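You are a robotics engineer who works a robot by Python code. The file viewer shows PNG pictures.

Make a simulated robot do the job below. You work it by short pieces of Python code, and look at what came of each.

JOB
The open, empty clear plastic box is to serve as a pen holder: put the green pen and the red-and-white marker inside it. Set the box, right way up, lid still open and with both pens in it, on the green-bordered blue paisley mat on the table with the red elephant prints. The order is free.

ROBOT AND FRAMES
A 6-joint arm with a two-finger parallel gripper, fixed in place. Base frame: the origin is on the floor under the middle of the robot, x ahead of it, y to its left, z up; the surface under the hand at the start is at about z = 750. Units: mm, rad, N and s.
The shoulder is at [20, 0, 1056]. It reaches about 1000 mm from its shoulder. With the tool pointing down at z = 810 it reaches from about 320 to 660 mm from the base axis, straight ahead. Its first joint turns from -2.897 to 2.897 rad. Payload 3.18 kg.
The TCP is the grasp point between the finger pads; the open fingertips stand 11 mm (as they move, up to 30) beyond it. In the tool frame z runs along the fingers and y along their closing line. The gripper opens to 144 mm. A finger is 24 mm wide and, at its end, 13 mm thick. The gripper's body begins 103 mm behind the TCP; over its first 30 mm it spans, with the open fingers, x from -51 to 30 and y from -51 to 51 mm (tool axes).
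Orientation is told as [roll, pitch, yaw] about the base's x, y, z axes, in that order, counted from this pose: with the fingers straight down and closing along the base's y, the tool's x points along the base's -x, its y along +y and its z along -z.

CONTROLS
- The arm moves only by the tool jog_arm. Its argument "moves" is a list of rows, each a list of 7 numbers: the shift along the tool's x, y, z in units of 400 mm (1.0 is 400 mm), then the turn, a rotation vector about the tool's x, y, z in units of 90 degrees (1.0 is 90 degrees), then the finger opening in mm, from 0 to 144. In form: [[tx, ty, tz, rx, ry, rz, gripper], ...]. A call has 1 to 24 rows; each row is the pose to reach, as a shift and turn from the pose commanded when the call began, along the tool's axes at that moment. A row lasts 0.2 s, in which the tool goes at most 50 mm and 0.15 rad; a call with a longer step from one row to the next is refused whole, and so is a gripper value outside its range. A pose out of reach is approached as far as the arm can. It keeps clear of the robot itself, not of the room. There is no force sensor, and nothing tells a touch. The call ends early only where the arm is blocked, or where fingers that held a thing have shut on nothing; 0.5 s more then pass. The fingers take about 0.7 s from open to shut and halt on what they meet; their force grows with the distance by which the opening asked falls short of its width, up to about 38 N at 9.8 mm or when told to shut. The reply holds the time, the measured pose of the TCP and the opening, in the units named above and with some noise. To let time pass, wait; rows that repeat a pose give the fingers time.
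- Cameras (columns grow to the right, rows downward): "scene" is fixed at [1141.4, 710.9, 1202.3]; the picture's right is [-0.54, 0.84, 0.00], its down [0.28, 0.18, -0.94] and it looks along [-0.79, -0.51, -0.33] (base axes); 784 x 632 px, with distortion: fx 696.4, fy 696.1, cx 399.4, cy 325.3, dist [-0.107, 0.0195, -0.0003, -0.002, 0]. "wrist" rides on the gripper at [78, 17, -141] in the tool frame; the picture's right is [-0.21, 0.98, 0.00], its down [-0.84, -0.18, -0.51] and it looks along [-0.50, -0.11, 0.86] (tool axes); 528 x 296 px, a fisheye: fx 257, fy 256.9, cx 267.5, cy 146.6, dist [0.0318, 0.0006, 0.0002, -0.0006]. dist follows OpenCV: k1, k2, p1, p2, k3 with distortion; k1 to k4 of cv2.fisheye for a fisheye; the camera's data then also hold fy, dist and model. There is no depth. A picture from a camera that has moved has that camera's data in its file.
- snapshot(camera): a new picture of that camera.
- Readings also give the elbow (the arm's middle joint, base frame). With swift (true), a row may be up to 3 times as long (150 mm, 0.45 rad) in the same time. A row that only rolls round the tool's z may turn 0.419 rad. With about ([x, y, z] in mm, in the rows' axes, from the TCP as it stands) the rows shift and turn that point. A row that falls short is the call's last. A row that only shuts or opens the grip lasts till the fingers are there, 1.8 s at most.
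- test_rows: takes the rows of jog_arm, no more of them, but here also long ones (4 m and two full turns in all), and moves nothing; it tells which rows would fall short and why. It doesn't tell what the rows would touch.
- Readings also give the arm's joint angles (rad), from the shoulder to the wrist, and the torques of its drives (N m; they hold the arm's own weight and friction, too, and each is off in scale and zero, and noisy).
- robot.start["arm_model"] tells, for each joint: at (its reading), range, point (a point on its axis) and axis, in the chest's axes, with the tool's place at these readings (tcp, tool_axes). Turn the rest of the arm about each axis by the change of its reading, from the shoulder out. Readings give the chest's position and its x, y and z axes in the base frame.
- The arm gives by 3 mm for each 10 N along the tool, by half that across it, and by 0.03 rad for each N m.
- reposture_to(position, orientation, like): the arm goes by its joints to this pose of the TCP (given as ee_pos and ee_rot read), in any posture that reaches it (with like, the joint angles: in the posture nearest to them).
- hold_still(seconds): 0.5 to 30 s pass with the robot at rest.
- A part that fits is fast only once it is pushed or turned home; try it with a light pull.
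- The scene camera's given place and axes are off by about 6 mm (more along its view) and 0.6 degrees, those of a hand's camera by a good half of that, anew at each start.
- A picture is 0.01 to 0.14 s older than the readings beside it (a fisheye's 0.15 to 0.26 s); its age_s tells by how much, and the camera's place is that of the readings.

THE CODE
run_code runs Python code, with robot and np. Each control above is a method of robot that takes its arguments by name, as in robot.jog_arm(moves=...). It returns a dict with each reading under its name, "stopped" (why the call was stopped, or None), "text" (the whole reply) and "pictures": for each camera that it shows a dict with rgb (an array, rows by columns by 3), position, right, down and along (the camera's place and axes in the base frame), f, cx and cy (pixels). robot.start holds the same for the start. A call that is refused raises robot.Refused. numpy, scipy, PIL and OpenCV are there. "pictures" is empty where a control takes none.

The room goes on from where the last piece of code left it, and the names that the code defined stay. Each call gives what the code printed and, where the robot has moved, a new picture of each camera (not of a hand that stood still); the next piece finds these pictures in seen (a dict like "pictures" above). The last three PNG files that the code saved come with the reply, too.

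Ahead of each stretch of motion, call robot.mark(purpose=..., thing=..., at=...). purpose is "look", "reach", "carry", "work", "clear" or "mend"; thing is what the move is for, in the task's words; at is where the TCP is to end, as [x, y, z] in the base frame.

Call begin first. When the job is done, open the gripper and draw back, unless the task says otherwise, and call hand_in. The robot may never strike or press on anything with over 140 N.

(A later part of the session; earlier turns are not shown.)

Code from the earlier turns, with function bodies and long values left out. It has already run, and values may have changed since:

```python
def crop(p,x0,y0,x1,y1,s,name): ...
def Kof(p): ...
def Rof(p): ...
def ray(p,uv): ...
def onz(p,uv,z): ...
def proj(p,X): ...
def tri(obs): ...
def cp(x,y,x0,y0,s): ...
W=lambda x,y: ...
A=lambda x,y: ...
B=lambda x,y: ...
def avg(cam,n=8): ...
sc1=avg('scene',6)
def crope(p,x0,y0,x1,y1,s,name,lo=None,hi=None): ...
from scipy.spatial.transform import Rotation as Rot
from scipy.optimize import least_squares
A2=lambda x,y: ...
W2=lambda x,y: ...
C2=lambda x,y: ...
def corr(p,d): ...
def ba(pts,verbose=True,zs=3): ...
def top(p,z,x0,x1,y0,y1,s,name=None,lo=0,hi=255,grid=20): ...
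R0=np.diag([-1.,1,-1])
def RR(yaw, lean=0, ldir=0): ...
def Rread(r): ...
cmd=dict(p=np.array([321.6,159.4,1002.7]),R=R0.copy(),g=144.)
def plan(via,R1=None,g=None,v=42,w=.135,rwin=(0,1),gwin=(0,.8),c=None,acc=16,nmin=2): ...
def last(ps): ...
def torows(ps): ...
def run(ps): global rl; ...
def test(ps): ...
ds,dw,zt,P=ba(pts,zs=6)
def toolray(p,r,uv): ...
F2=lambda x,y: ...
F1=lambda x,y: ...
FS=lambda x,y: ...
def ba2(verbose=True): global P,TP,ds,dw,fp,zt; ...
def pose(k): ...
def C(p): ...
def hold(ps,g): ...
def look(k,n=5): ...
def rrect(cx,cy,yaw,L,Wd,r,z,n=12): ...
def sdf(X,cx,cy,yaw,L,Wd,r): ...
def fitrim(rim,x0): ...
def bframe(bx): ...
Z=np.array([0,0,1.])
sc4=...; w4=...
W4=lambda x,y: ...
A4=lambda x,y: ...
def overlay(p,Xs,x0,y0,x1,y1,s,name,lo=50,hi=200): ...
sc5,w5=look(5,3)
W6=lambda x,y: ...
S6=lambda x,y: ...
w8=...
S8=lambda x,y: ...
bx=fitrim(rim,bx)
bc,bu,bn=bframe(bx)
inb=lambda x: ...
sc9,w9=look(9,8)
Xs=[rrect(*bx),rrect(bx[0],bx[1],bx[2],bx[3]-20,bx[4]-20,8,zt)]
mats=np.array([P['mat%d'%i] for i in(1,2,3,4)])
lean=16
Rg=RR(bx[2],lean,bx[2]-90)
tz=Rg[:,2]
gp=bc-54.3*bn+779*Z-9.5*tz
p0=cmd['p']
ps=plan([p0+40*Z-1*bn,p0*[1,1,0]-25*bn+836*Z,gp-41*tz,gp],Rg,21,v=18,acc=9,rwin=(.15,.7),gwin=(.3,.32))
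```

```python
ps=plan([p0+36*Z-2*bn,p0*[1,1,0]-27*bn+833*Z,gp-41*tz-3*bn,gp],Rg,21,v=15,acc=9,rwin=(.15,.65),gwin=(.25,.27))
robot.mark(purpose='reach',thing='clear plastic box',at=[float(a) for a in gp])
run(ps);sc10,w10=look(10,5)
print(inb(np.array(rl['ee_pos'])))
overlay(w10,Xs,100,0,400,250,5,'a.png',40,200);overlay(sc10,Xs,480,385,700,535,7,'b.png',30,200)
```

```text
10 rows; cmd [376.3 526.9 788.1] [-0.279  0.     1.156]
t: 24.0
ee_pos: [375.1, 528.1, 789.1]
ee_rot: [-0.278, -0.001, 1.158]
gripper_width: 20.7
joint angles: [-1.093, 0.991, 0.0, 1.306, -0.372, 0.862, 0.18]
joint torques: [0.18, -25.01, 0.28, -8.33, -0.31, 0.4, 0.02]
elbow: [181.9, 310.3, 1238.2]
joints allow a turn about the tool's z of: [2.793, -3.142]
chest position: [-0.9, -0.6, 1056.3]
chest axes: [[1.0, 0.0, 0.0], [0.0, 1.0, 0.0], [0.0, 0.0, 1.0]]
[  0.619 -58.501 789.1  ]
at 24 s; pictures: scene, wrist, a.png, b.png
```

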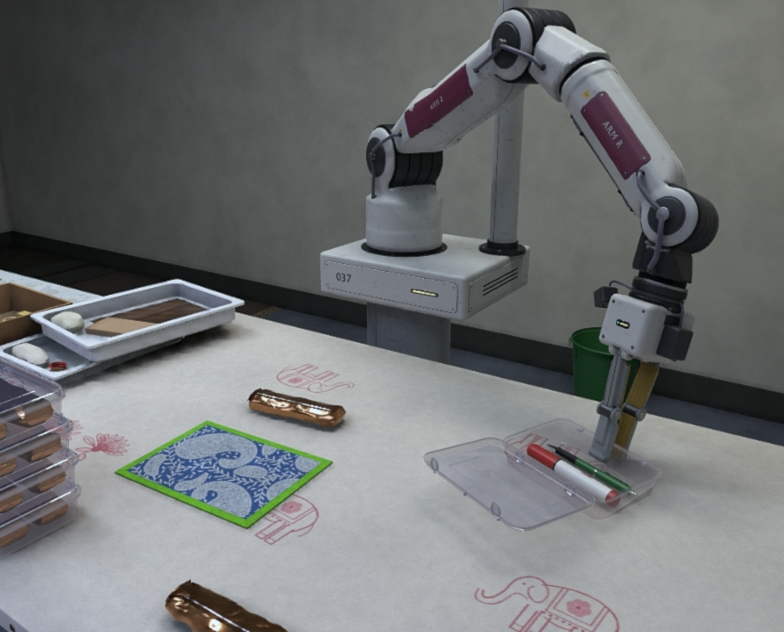

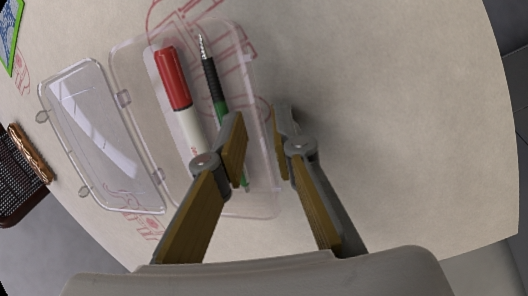

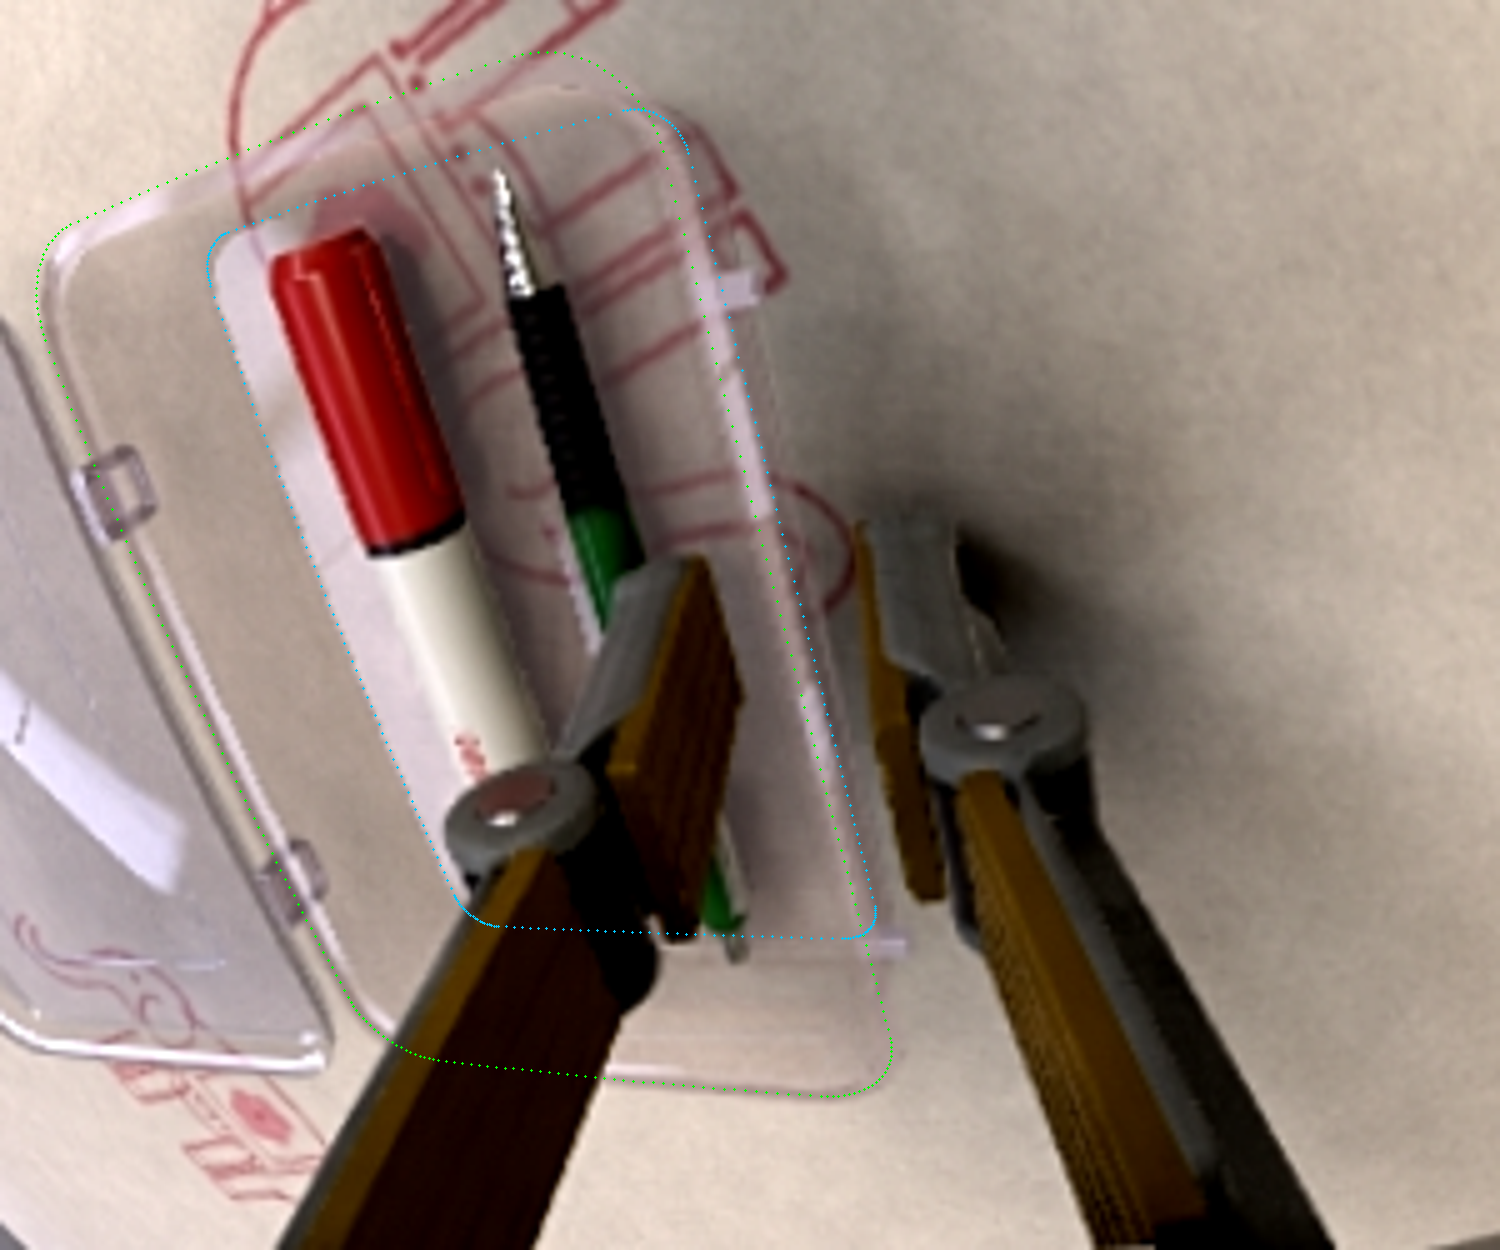

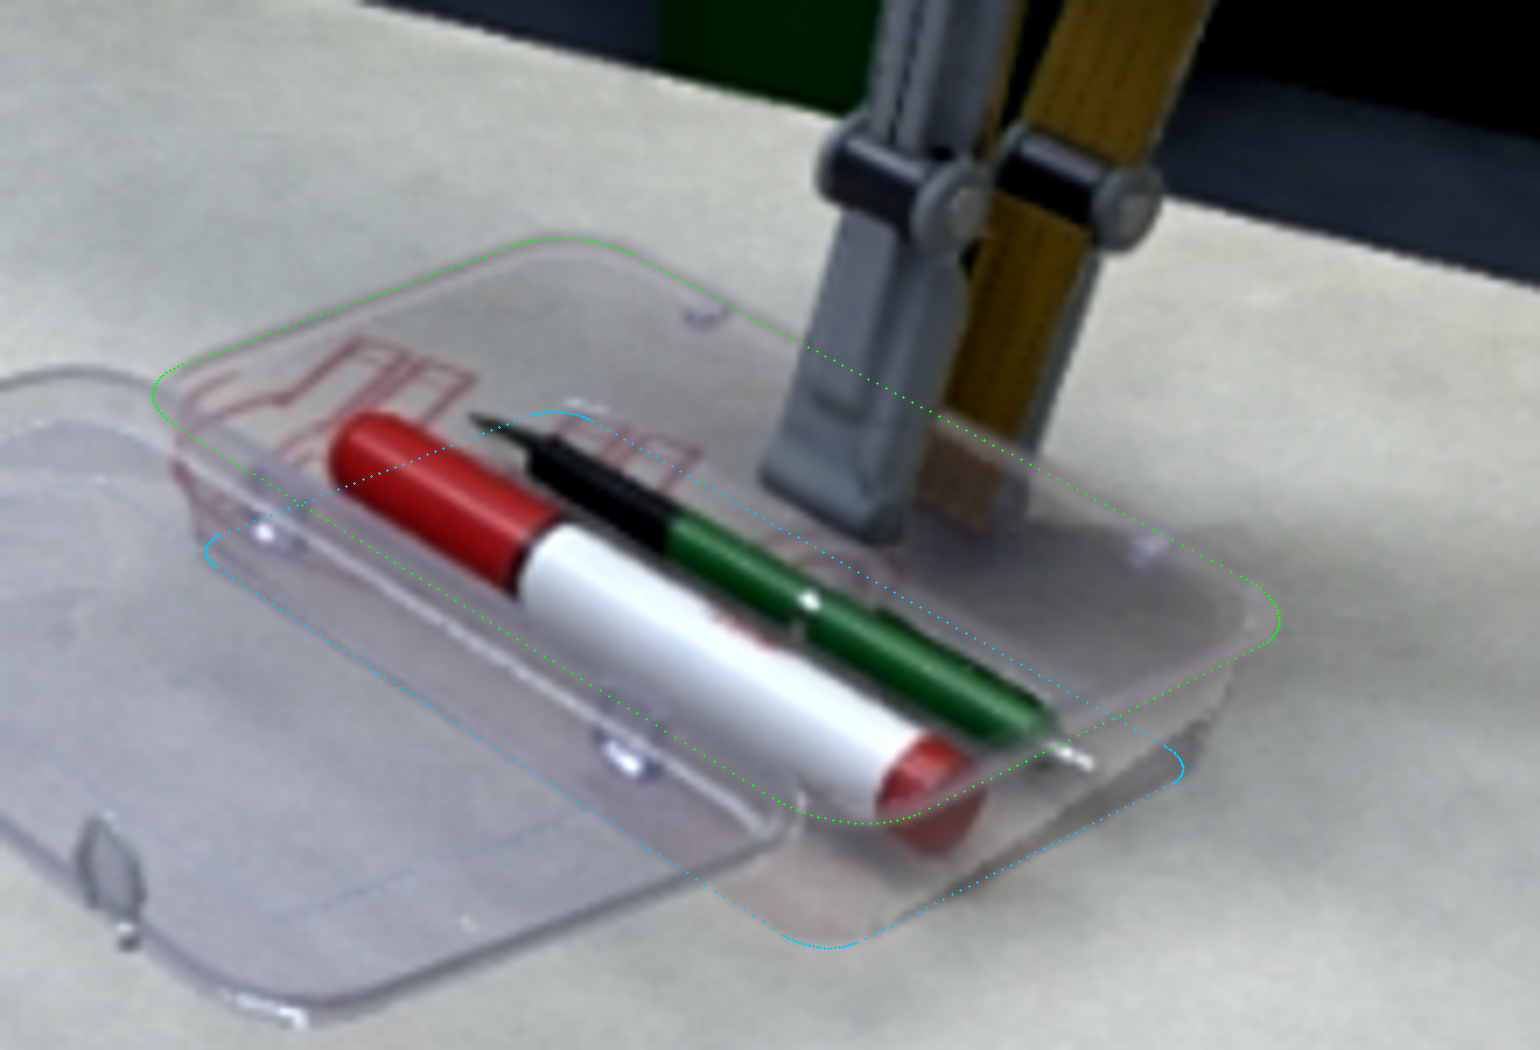

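```python
run([(cmd['p'],cmd['R'],0)]);sc11,w11=look(11,4)
print(inb(np.array(rl['ee_pos'])))
overlay(w11,Xs,20,0,400,250,4,'a.png',40,200);overlay(sc11,Xs,410,365,700,545,5.5,'b.png',30,200)
```

```text
1 rows; cmd [376.3 526.9 788.1] [-0.279  0.     1.156]
t: 24.7
ee_pos: [375.1, 528.0, 788.7]
ee_rot: [-0.277, 0.001, 1.158]
gripper_width: 2.7
joint angles: [-1.093, 0.993, 0.0, 1.306, -0.37, 0.86, 0.178]
joint torques: [0.39, -25.8, 0.24, -8.26, -0.5, 0.38, 0.03]
elbow: [181.9, 310.3, 1238.2]
joints allow a turn about the tool's z of: [2.793, -3.142]
chest position: [-0.9, -0.6, 1056.3]
chest axes: [[1.0, 0.0, 0.0], [0.0, 1.0, 0.0], [0.0, 0.0, 1.0]]
[  0.527 -58.461 788.7  ]
at 25 s; pictures: scene, wrist, a.png, b.png
```

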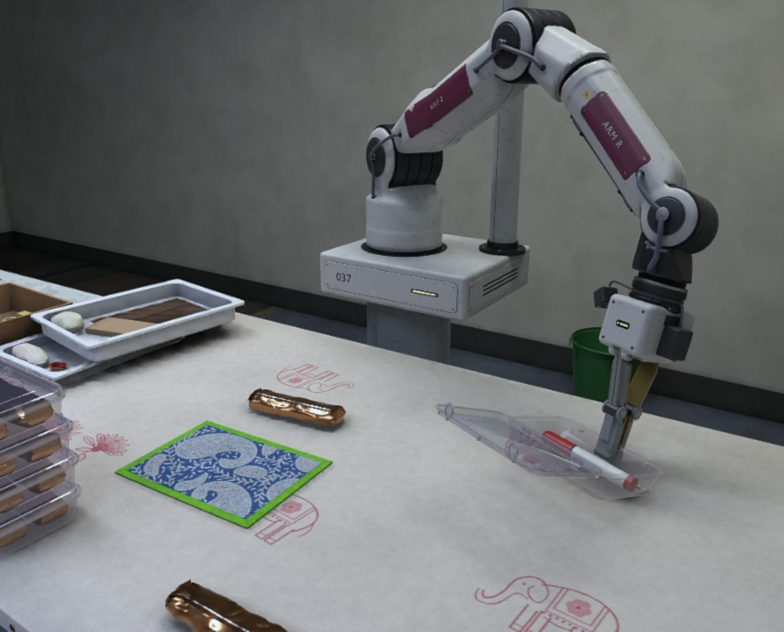

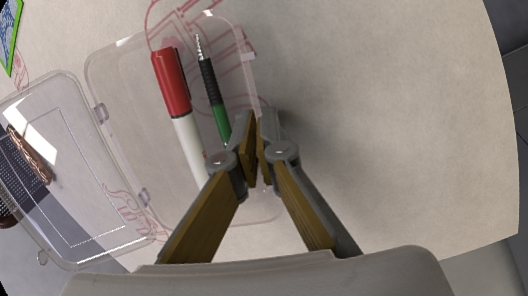

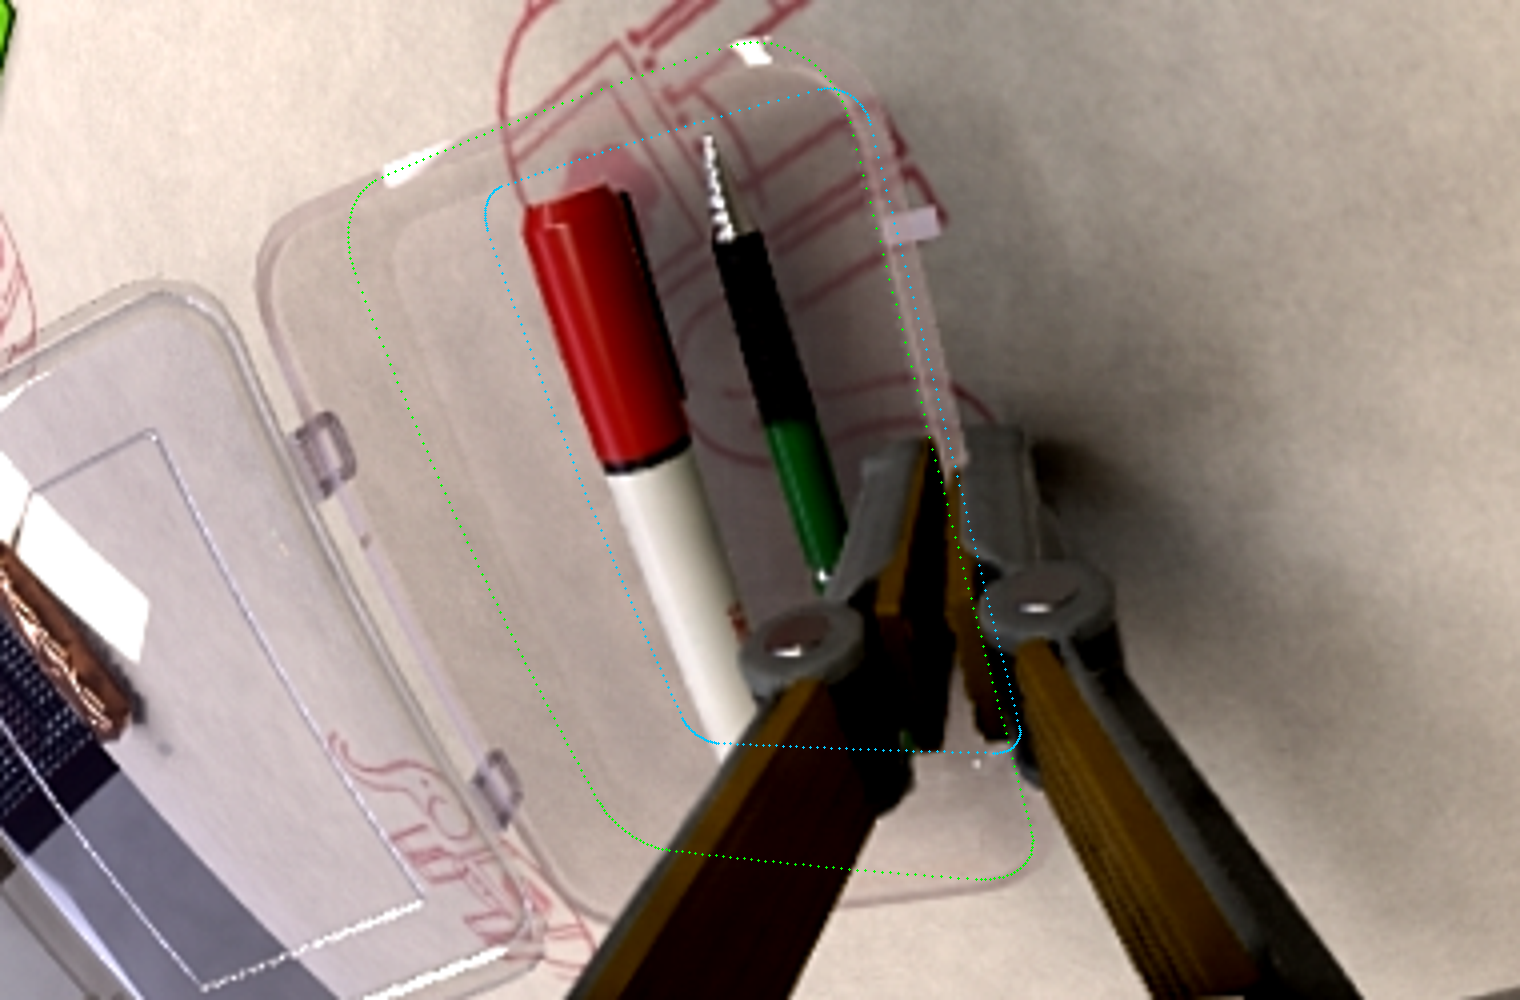

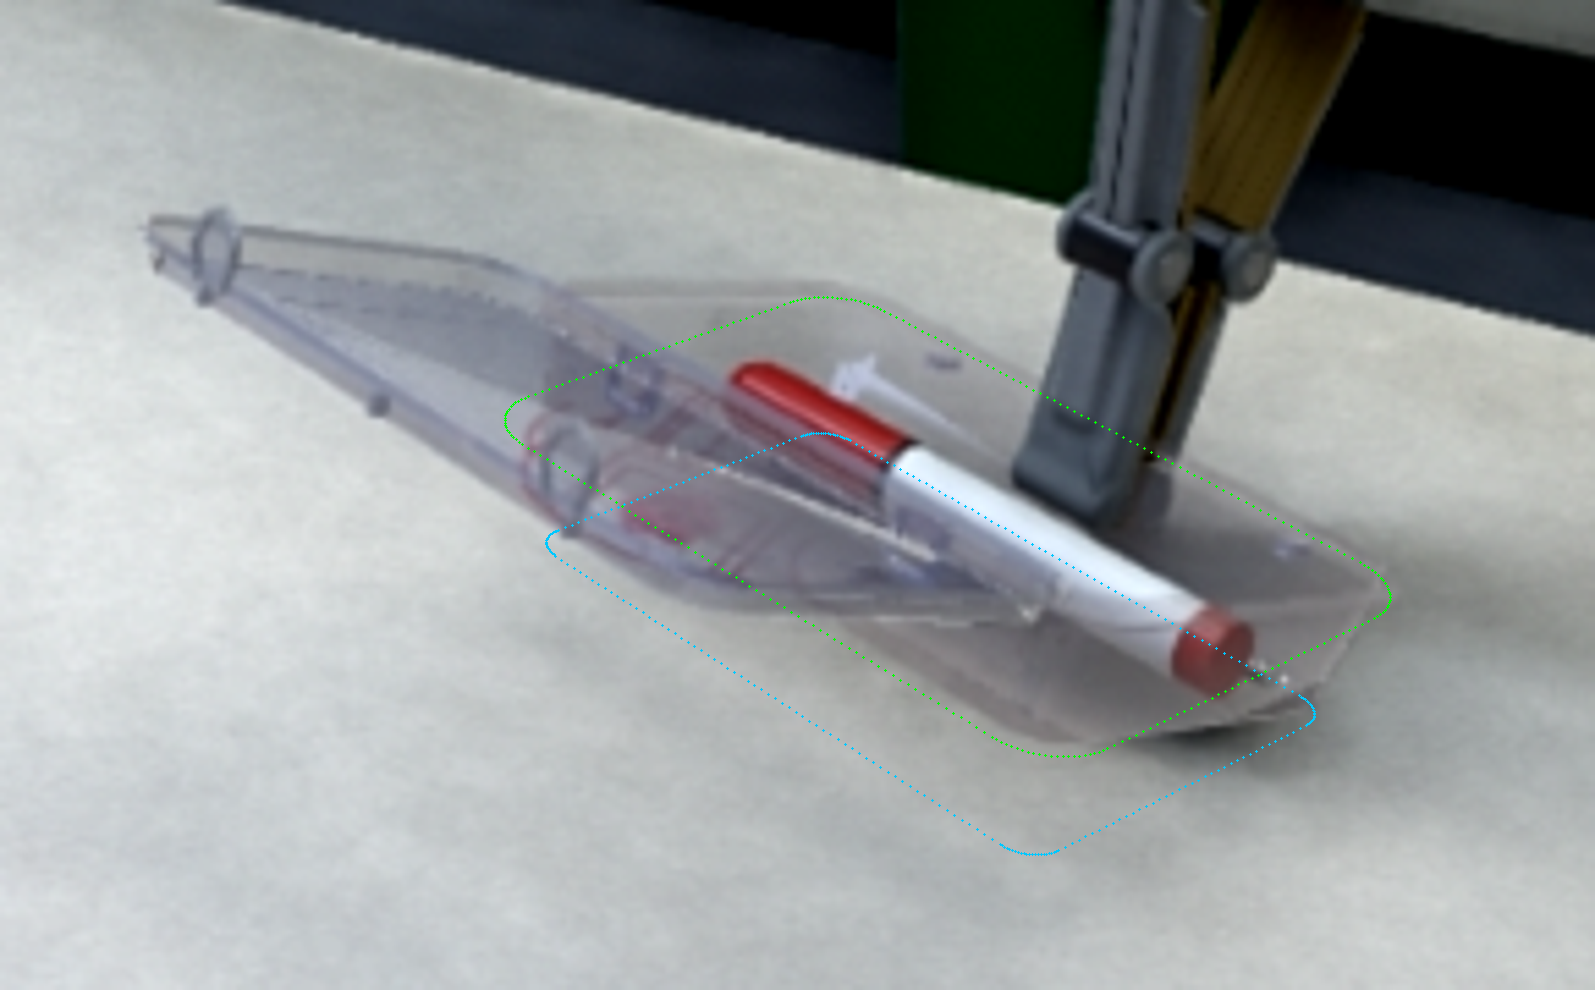

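```python
W10=lambda x,y:cp(x,y,100,0,5);W11=lambda x,y:cp(x,y,20,0,4);S11=lambda x,y:cp(x,y,410,365,5.5)
Rb0=np.array([bn,bu,Z]).T;tb0=bc+zt*Z   # box frame: x toward lid, y along, z up
tob=lambda X:(np.array(X)-tb0)@Rb0
M={'nub1':tob(P['nub1']),'nub2':tob(P['nub2'])}
for n,o in [('h1',[(sc1,A2(658,318)),(w10,W10(115,492)),(w5,W4(328,425))]),('h2',[(sc1,A2(960,508)),(w10,W10(295,880)),(w9,W6(145,1070))]),
  ('latch2',[(sc4,A4(513,865)),(w4,W4(88,867)),(w9,(77.5,226))]),('latch1',[(sc4,A4(148,595)),(w9,(21,137)),(w4,(73,104))]),('mid',[(sc4,A4(330,772)),(w4,W4(17,660))])]:
    X,e=tri([(C(p),u) for p,u in o]);M[n]=tob(X);print(n,M[n],e)
def fitbox(obs,t0,R0_):
    def res(v):
        R=R0_@Rot.from_rotvec(v[3:]).as_matrix()
        return np.concatenate([proj(C(p),t0+v[:3]+R@M[n])[0]-uv for n,p,uv in obs])
    s=least_squares(res,np.zeros(6),x_scale=[1,1,1,.01,.01,.01]);print(s.x[:3],np.degrees(s.x[3:]),s.fun.round(1))
    return t0+s.x[:3],R0_@Rot.from_rotvec(s.x[3:]).as_matrix()
ob=[('nub1',w11,W11(912,224)),('h1',w11,W11(324,452)),('h2',w11,W11(497,788)),('nub1',sc11,S11(941,360)),('nub2',sc11,S11(1291,548)),('h1',sc11,S11(637,380)),('latch1',sc11,S11(216,250)),('latch2',sc11,S11(568,470)),('mid',sc11,S11(378,405)),('latch2',w11,(42,257))]
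fitbox(ob[:6],tb0,Rb0)
tb,Rb=fitbox(ob,tb0,Rb0)
t,R=pose(11);tbt=R.T@(tb-t);Rbt=R.T@Rb;print(tbt,Rbt)
def toolfor(c,yaw,tilt=0):
    Rw=Rot.from_euler('ZY',[yaw-90,-tilt],degrees=True).as_matrix();Rt=Rw@Rbt.T
    return np.array(c)-Rt@tbt,Rt
print(toolfor([637.5,148,752],111))
```

```text
h1 [ 58.189 -39.558  27.57 ] [0.3, 0.7, 0.7]
h2 [58.328 40.268 27.37 ] [0.5, 0.9, 1.3]
latch2 [175.331  50.492  53.97 ] [0.7, 0.5, 0.5]
latch1 [174.357 -51.009  53.27 ] [1.1, 1.1, 0.6]
mid [172.766   0.738  43.27 ] [0.5, 0.5]
[ 2.362 -1.845 14.57 ] [  0.232 -16.378  -0.094] [-0.3 -0.2  0.3  0.3 -0.  -0.3  0.6  0.4  0.  -0.2 -0.2 -0.3]
[ 5.794  0.164 15.255] [  3.335 -17.356   1.622] [ -4.5   0.8   0.1   4.   -0.9   4.8  -1.5   3.4   0.3  -1.4  -0.5   1.7   0.4  -1.6   4.2  -8.    2.7  -3.7  10.1 -19.7]
[ -1.853 -54.679  40.614] [[-0.017 -0.998  0.062]
 [-1.     0.018  0.026]
 [-0.027 -0.061 -0.998]]
(array([586.865, 130.337, 794.034]), array([[ 0.342, -0.94 , -0.003],
       [-0.938, -0.341, -0.067],
       [ 0.062,  0.026, -0.998]]))
at 25 s; pictures: none, as the robot has not moved
```

```python
sc11,w11=look(11,4)
overlay(w11,Xs,0,0,380,280,4,'a.png',40,200);overlay(sc11,Xs,410,365,700,545,5.5,'b.png',30,200)
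```

```text
at 25 s; pictures: a.png, b.png
```

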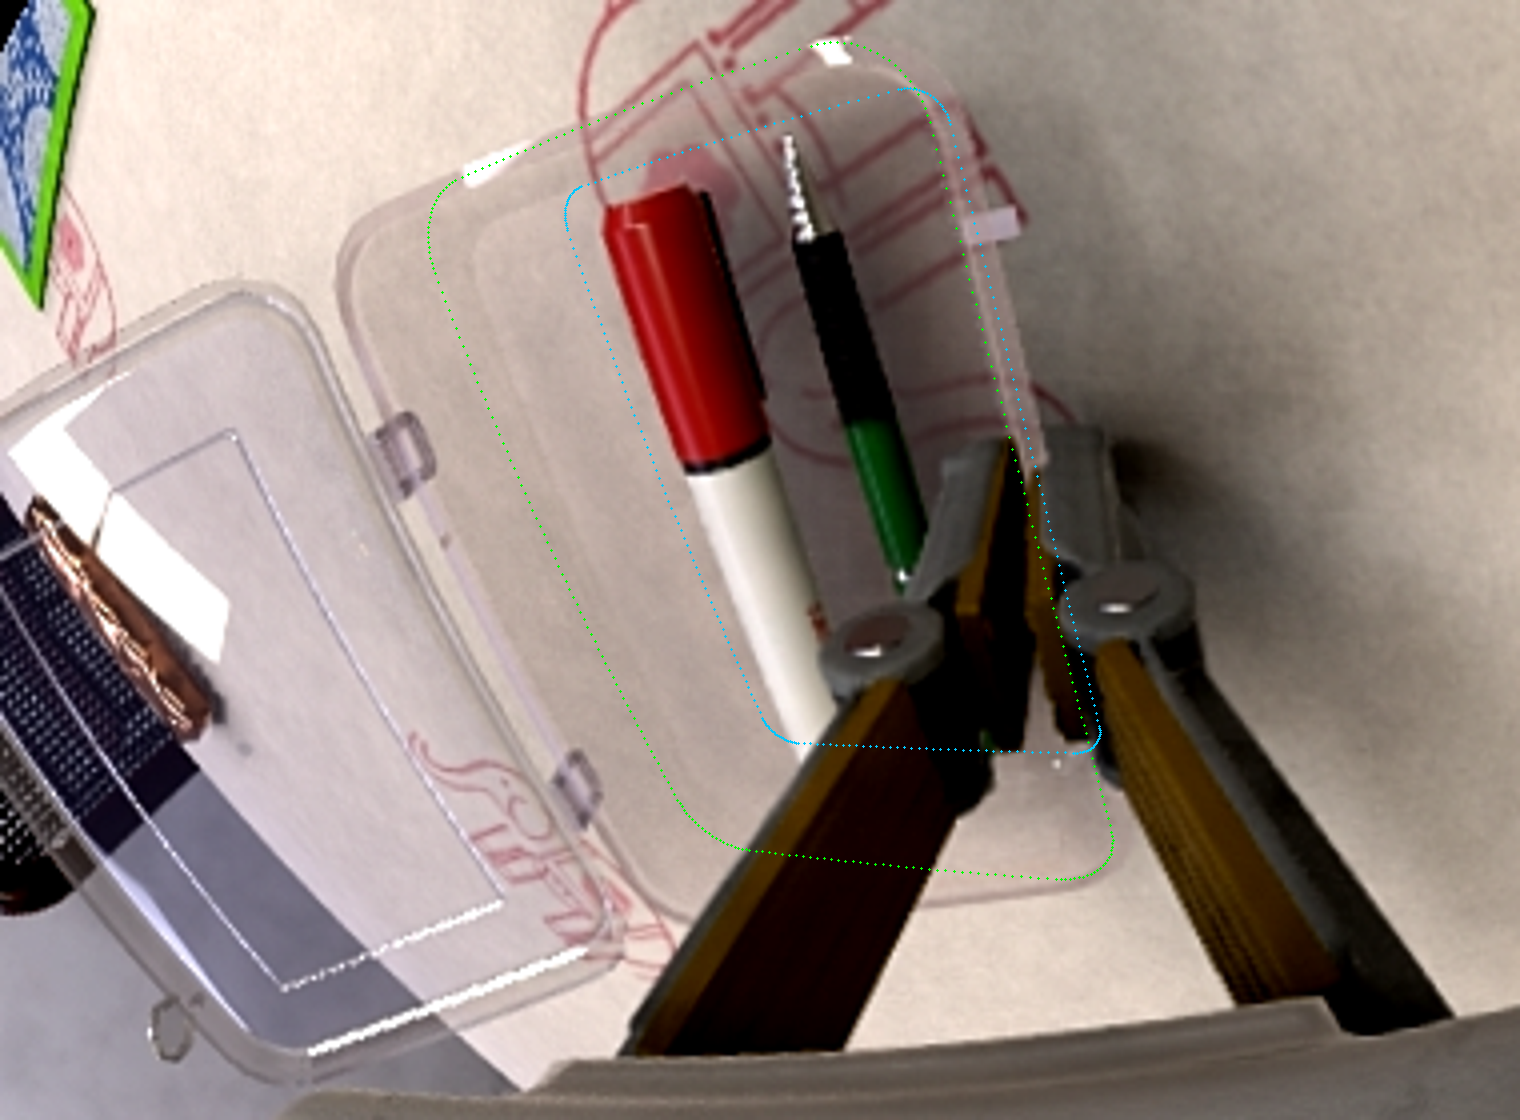

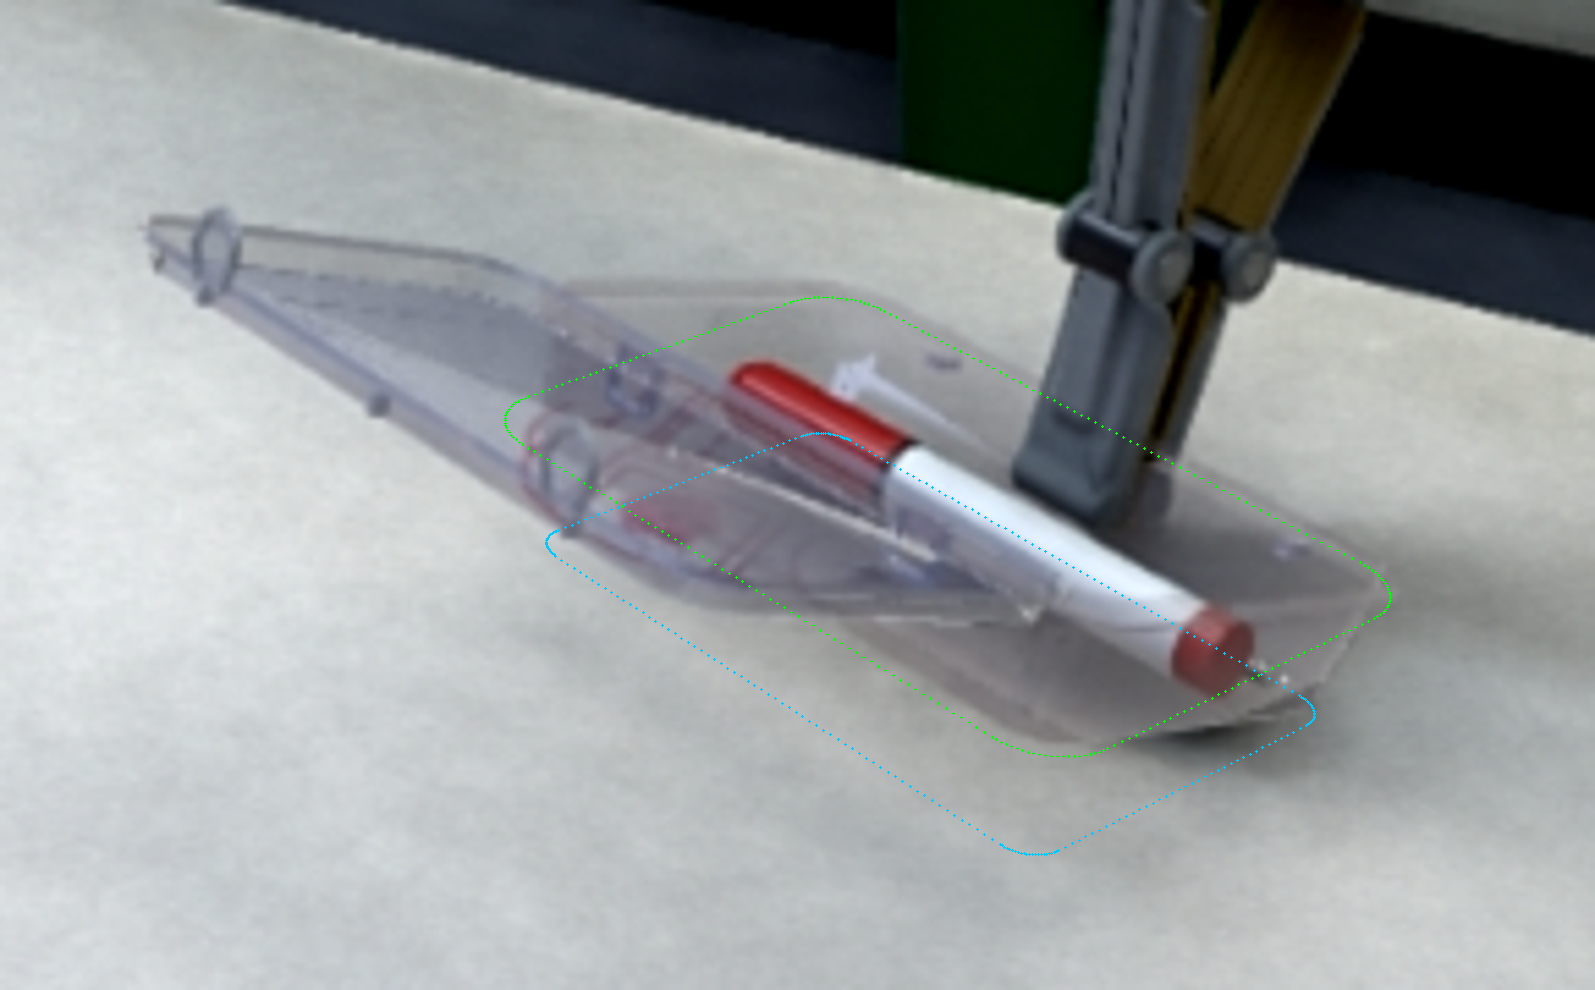

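```python
tb,Rb=fitbox(ob[:6],tb0,Rb0)
X,e=tri([(C(sc11),S11(568,470)),(C(w11),(42,257))]);L2=(X-tb)@Rb;print(L2,e,M['latch2'])
for L in(L2,M['latch2']):d=L-M['h2'];print(np.hypot(d[0],d[2]),np.degrees(np.arctan2(d[2],d[0])))
t,R=pose(11);tbt=R.T@(tb-t);Rbt=R.T@Rb;print(tbt,Rbt)
tf,Rf=toolfor([637.5,148,752],111);print(tf,Rot.from_matrix(Rf@R0).as_euler('xyz'))
p0=cmd['p']
th,Rh=toolfor([637.5,150,775],111,0)
ps=plan([p0+[0,-6,58],[tf[0]-35,tf[1]+90,848],th],Rh,v=36,acc=10,rwin=(.04,.85))
for x,R,g in ps:
    b=x+R@tbt;Rw=R@Rbt
    print(x.round(0),[(b+Rw@np.array(q)).round(0).tolist() for q in([-47,-74,0],[47,74,0],[47,-74,0],[175,-85,35],[175,85,35])],np.degrees(np.arccos(Rw[2,2])).round(1))
test(ps)
```

```text
[ 2.362 -1.845 14.57 ] [  0.232 -16.378  -0.094] [-0.3 -0.2  0.3  0.3 -0.  -0.3  0.6  0.4  0.  -0.2 -0.2 -0.3]
[213.979  81.084  67.042] [3.6, 3.6] [175.331  50.492  53.97 ]
160.6273524069095 14.298989021453071
119.98880412632593 12.808158520756187
[  1.364 -52.242  40.637] [[ 0.004 -1.     0.004]
 [-1.    -0.004  0.009]
 [-0.009 -0.004 -1.   ]]
[588.593 130.624 793.092] [0.009 0.004 1.942]
[376. 526. 793.] [[361.0, 451.0, 755.0], [503.0, 549.0, 782.0], [443.0, 414.0, 781.0], [542.0, 358.0, 851.0], [611.0, 513.0, 852.0]] 16.5
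[379. 521. 806.] [[363.0, 445.0, 768.0], [506.0, 544.0, 795.0], [446.0, 409.0, 794.0], [544.0, 353.0, 864.0], [613.0, 508.0, 865.0]] 16.5
[387. 505. 822.] [[374.0, 429.0, 784.0], [513.0, 532.0, 810.0], [457.0, 395.0, 809.0], [558.0, 342.0, 878.0], [623.0, 499.0, 878.0]] 15.9
[403. 478. 834.] [[392.0, 401.0, 796.0], [527.0, 511.0, 819.0], [478.0, 372.0, 820.0], [583.0, 324.0, 887.0], [639.0, 485.0, 886.0]] 14.8
[420. 448. 841.] [[414.0, 371.0, 804.0], [541.0, 490.0, 823.0], [502.0, 347.0, 825.0], [612.0, 307.0, 889.0], [656.0, 471.0, 887.0]] 13.4
[438. 417. 845.] [[437.0, 340.0, 807.0], [554.0, 469.0, 823.0], [527.0, 324.0, 826.0], [642.0, 292.0, 887.0], [673.0, 460.0, 883.0]] 11.7
[456. 387. 847.] [[460.0, 310.0, 809.0], [566.0, 448.0, 821.0], [552.0, 301.0, 825.0], [671.0, 280.0, 881.0], [687.0, 449.0, 877.0]] 9.9
[474. 356. 847.] [[484.0, 280.0, 809.0], [577.0, 428.0, 818.0], [577.0, 280.0, 822.0], [699.0, 269.0, 874.0], [700.0, 439.0, 870.0]] 8.0
[491. 325. 847.] [[507.0, 250.0, 808.0], [587.0, 406.0, 814.0], [600.0, 258.0, 818.0], [724.0, 259.0, 866.0], [710.0, 428.0, 862.0]] 6.1
[509. 295. 845.] [[529.0, 221.0, 806.0], [597.0, 383.0, 810.0], [622.0, 237.0, 813.0], [747.0, 248.0, 857.0], [718.0, 416.0, 854.0]] 4.2
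[526. 263. 843.] [[551.0, 192.0, 803.0], [606.0, 358.0, 805.0], [642.0, 215.0, 807.0], [767.0, 235.0, 848.0], [725.0, 400.0, 845.0]] 2.6
[542. 232. 839.] [[571.0, 162.0, 799.0], [615.0, 332.0, 800.0], [660.0, 191.0, 801.0], [785.0, 220.0, 838.0], [733.0, 381.0, 837.0]] 1.2
[558. 201. 834.] [[589.0, 132.0, 793.0], [625.0, 304.0, 793.0], [677.0, 165.0, 793.0], [801.0, 200.0, 829.0], [741.0, 359.0, 829.0]] 0.1
[572. 171. 828.] [[604.0, 103.0, 787.0], [638.0, 275.0, 787.0], [691.0, 136.0, 787.0], [815.0, 172.0, 822.0], [754.0, 331.0, 822.0]] 0.0
[582. 150. 822.] [[613.0, 81.0, 781.0], [648.0, 253.0, 781.0], [701.0, 115.0, 781.0], [824.0, 151.0, 816.0], [763.0, 309.0, 816.0]] 0.0
[587. 137. 818.] [[618.0, 68.0, 777.0], [653.0, 240.0, 777.0], [706.0, 102.0, 777.0], [830.0, 138.0, 812.0], [769.0, 296.0, 812.0]] 0.0
[589. 133. 816.] [[620.0, 64.0, 775.0], [655.0, 236.0, 775.0], [708.0, 98.0, 775.0], [831.0, 133.0, 810.0], [770.0, 292.0, 810.0]] 0.0
17 every row is in reach
at 25 s; pictures: scene, wrist
```

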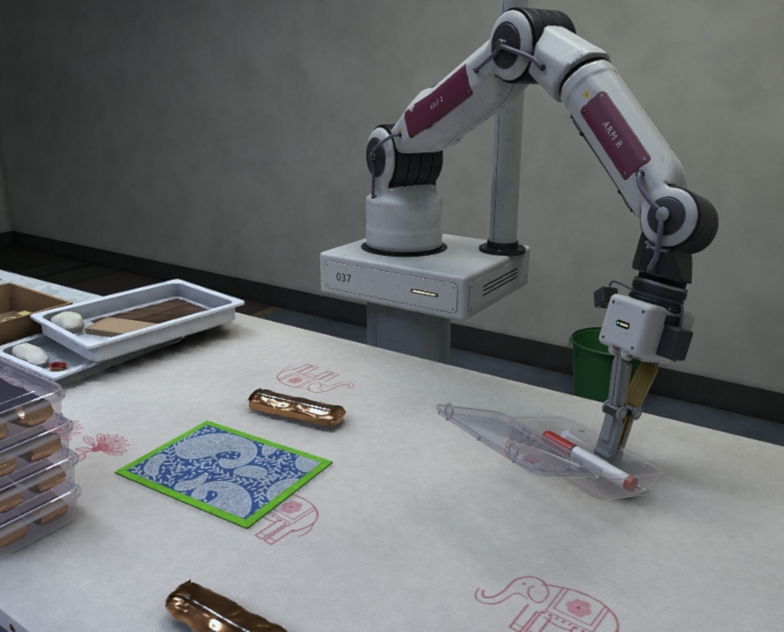

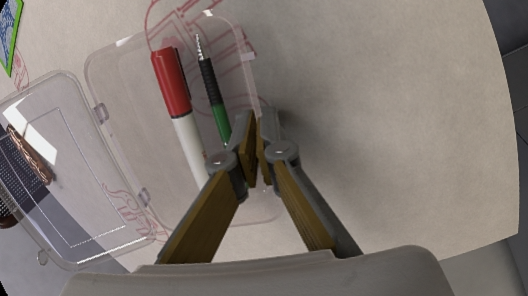

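```python
for n,p,uv in ob: print(n,p['model'],proj(C(p),tb+Rb@M[n])[0].round(1),np.round(uv,1))
def model(tb,Rb,a=9):
    body=rrect(0,0,90,bx[3],bx[4],bx[5],bx[6]-zt);base=rrect(0,0,90,bx[3]-20,bx[4]-20,8,0)
    lid=rrect(58.5,0,90,bx[3]+2,bx[4]+2,bx[5],0)@Rot.from_euler('y',-a,degrees=True).as_matrix().T+[58.3,0,28]
    return [tb+x@Rb.T for x in(body,base,lid)]
overlay(w11,model(tb,Rb),0,0,380,280,4,'a.png',40,200);overlay(sc11,model(tb,Rb),410,365,700,545,5.5,'b.png',30,200);overlay(w10,model(tb0,Rb0),0,0,380,280,4,'c.png',40,200)
```

```text
nub1 fisheye [247.4  55.4] [247.6  55.6]
h1 fisheye [100.9 112.9] [100.6 112.6]
h2 fisheye [143.8 196.3] [143.9 196.6]
nub1 radial [581.3 430.4] [580.7 430. ]
nub2 radial [644.3 464. ] [644.3 464.2]
h1 radial [525.2 433.3] [525.4 433.7]
latch1 radial [448.9 407.1] [448.9 410. ]
latch2 radial [512.9 446.1] [512.9 450. ]
mid radial [478.6 435.5] [478.3 438.2]
latch2 fisheye [ 53.  230.7] [ 42 257]
at 25 s; pictures: a.png, b.png, c.png
```

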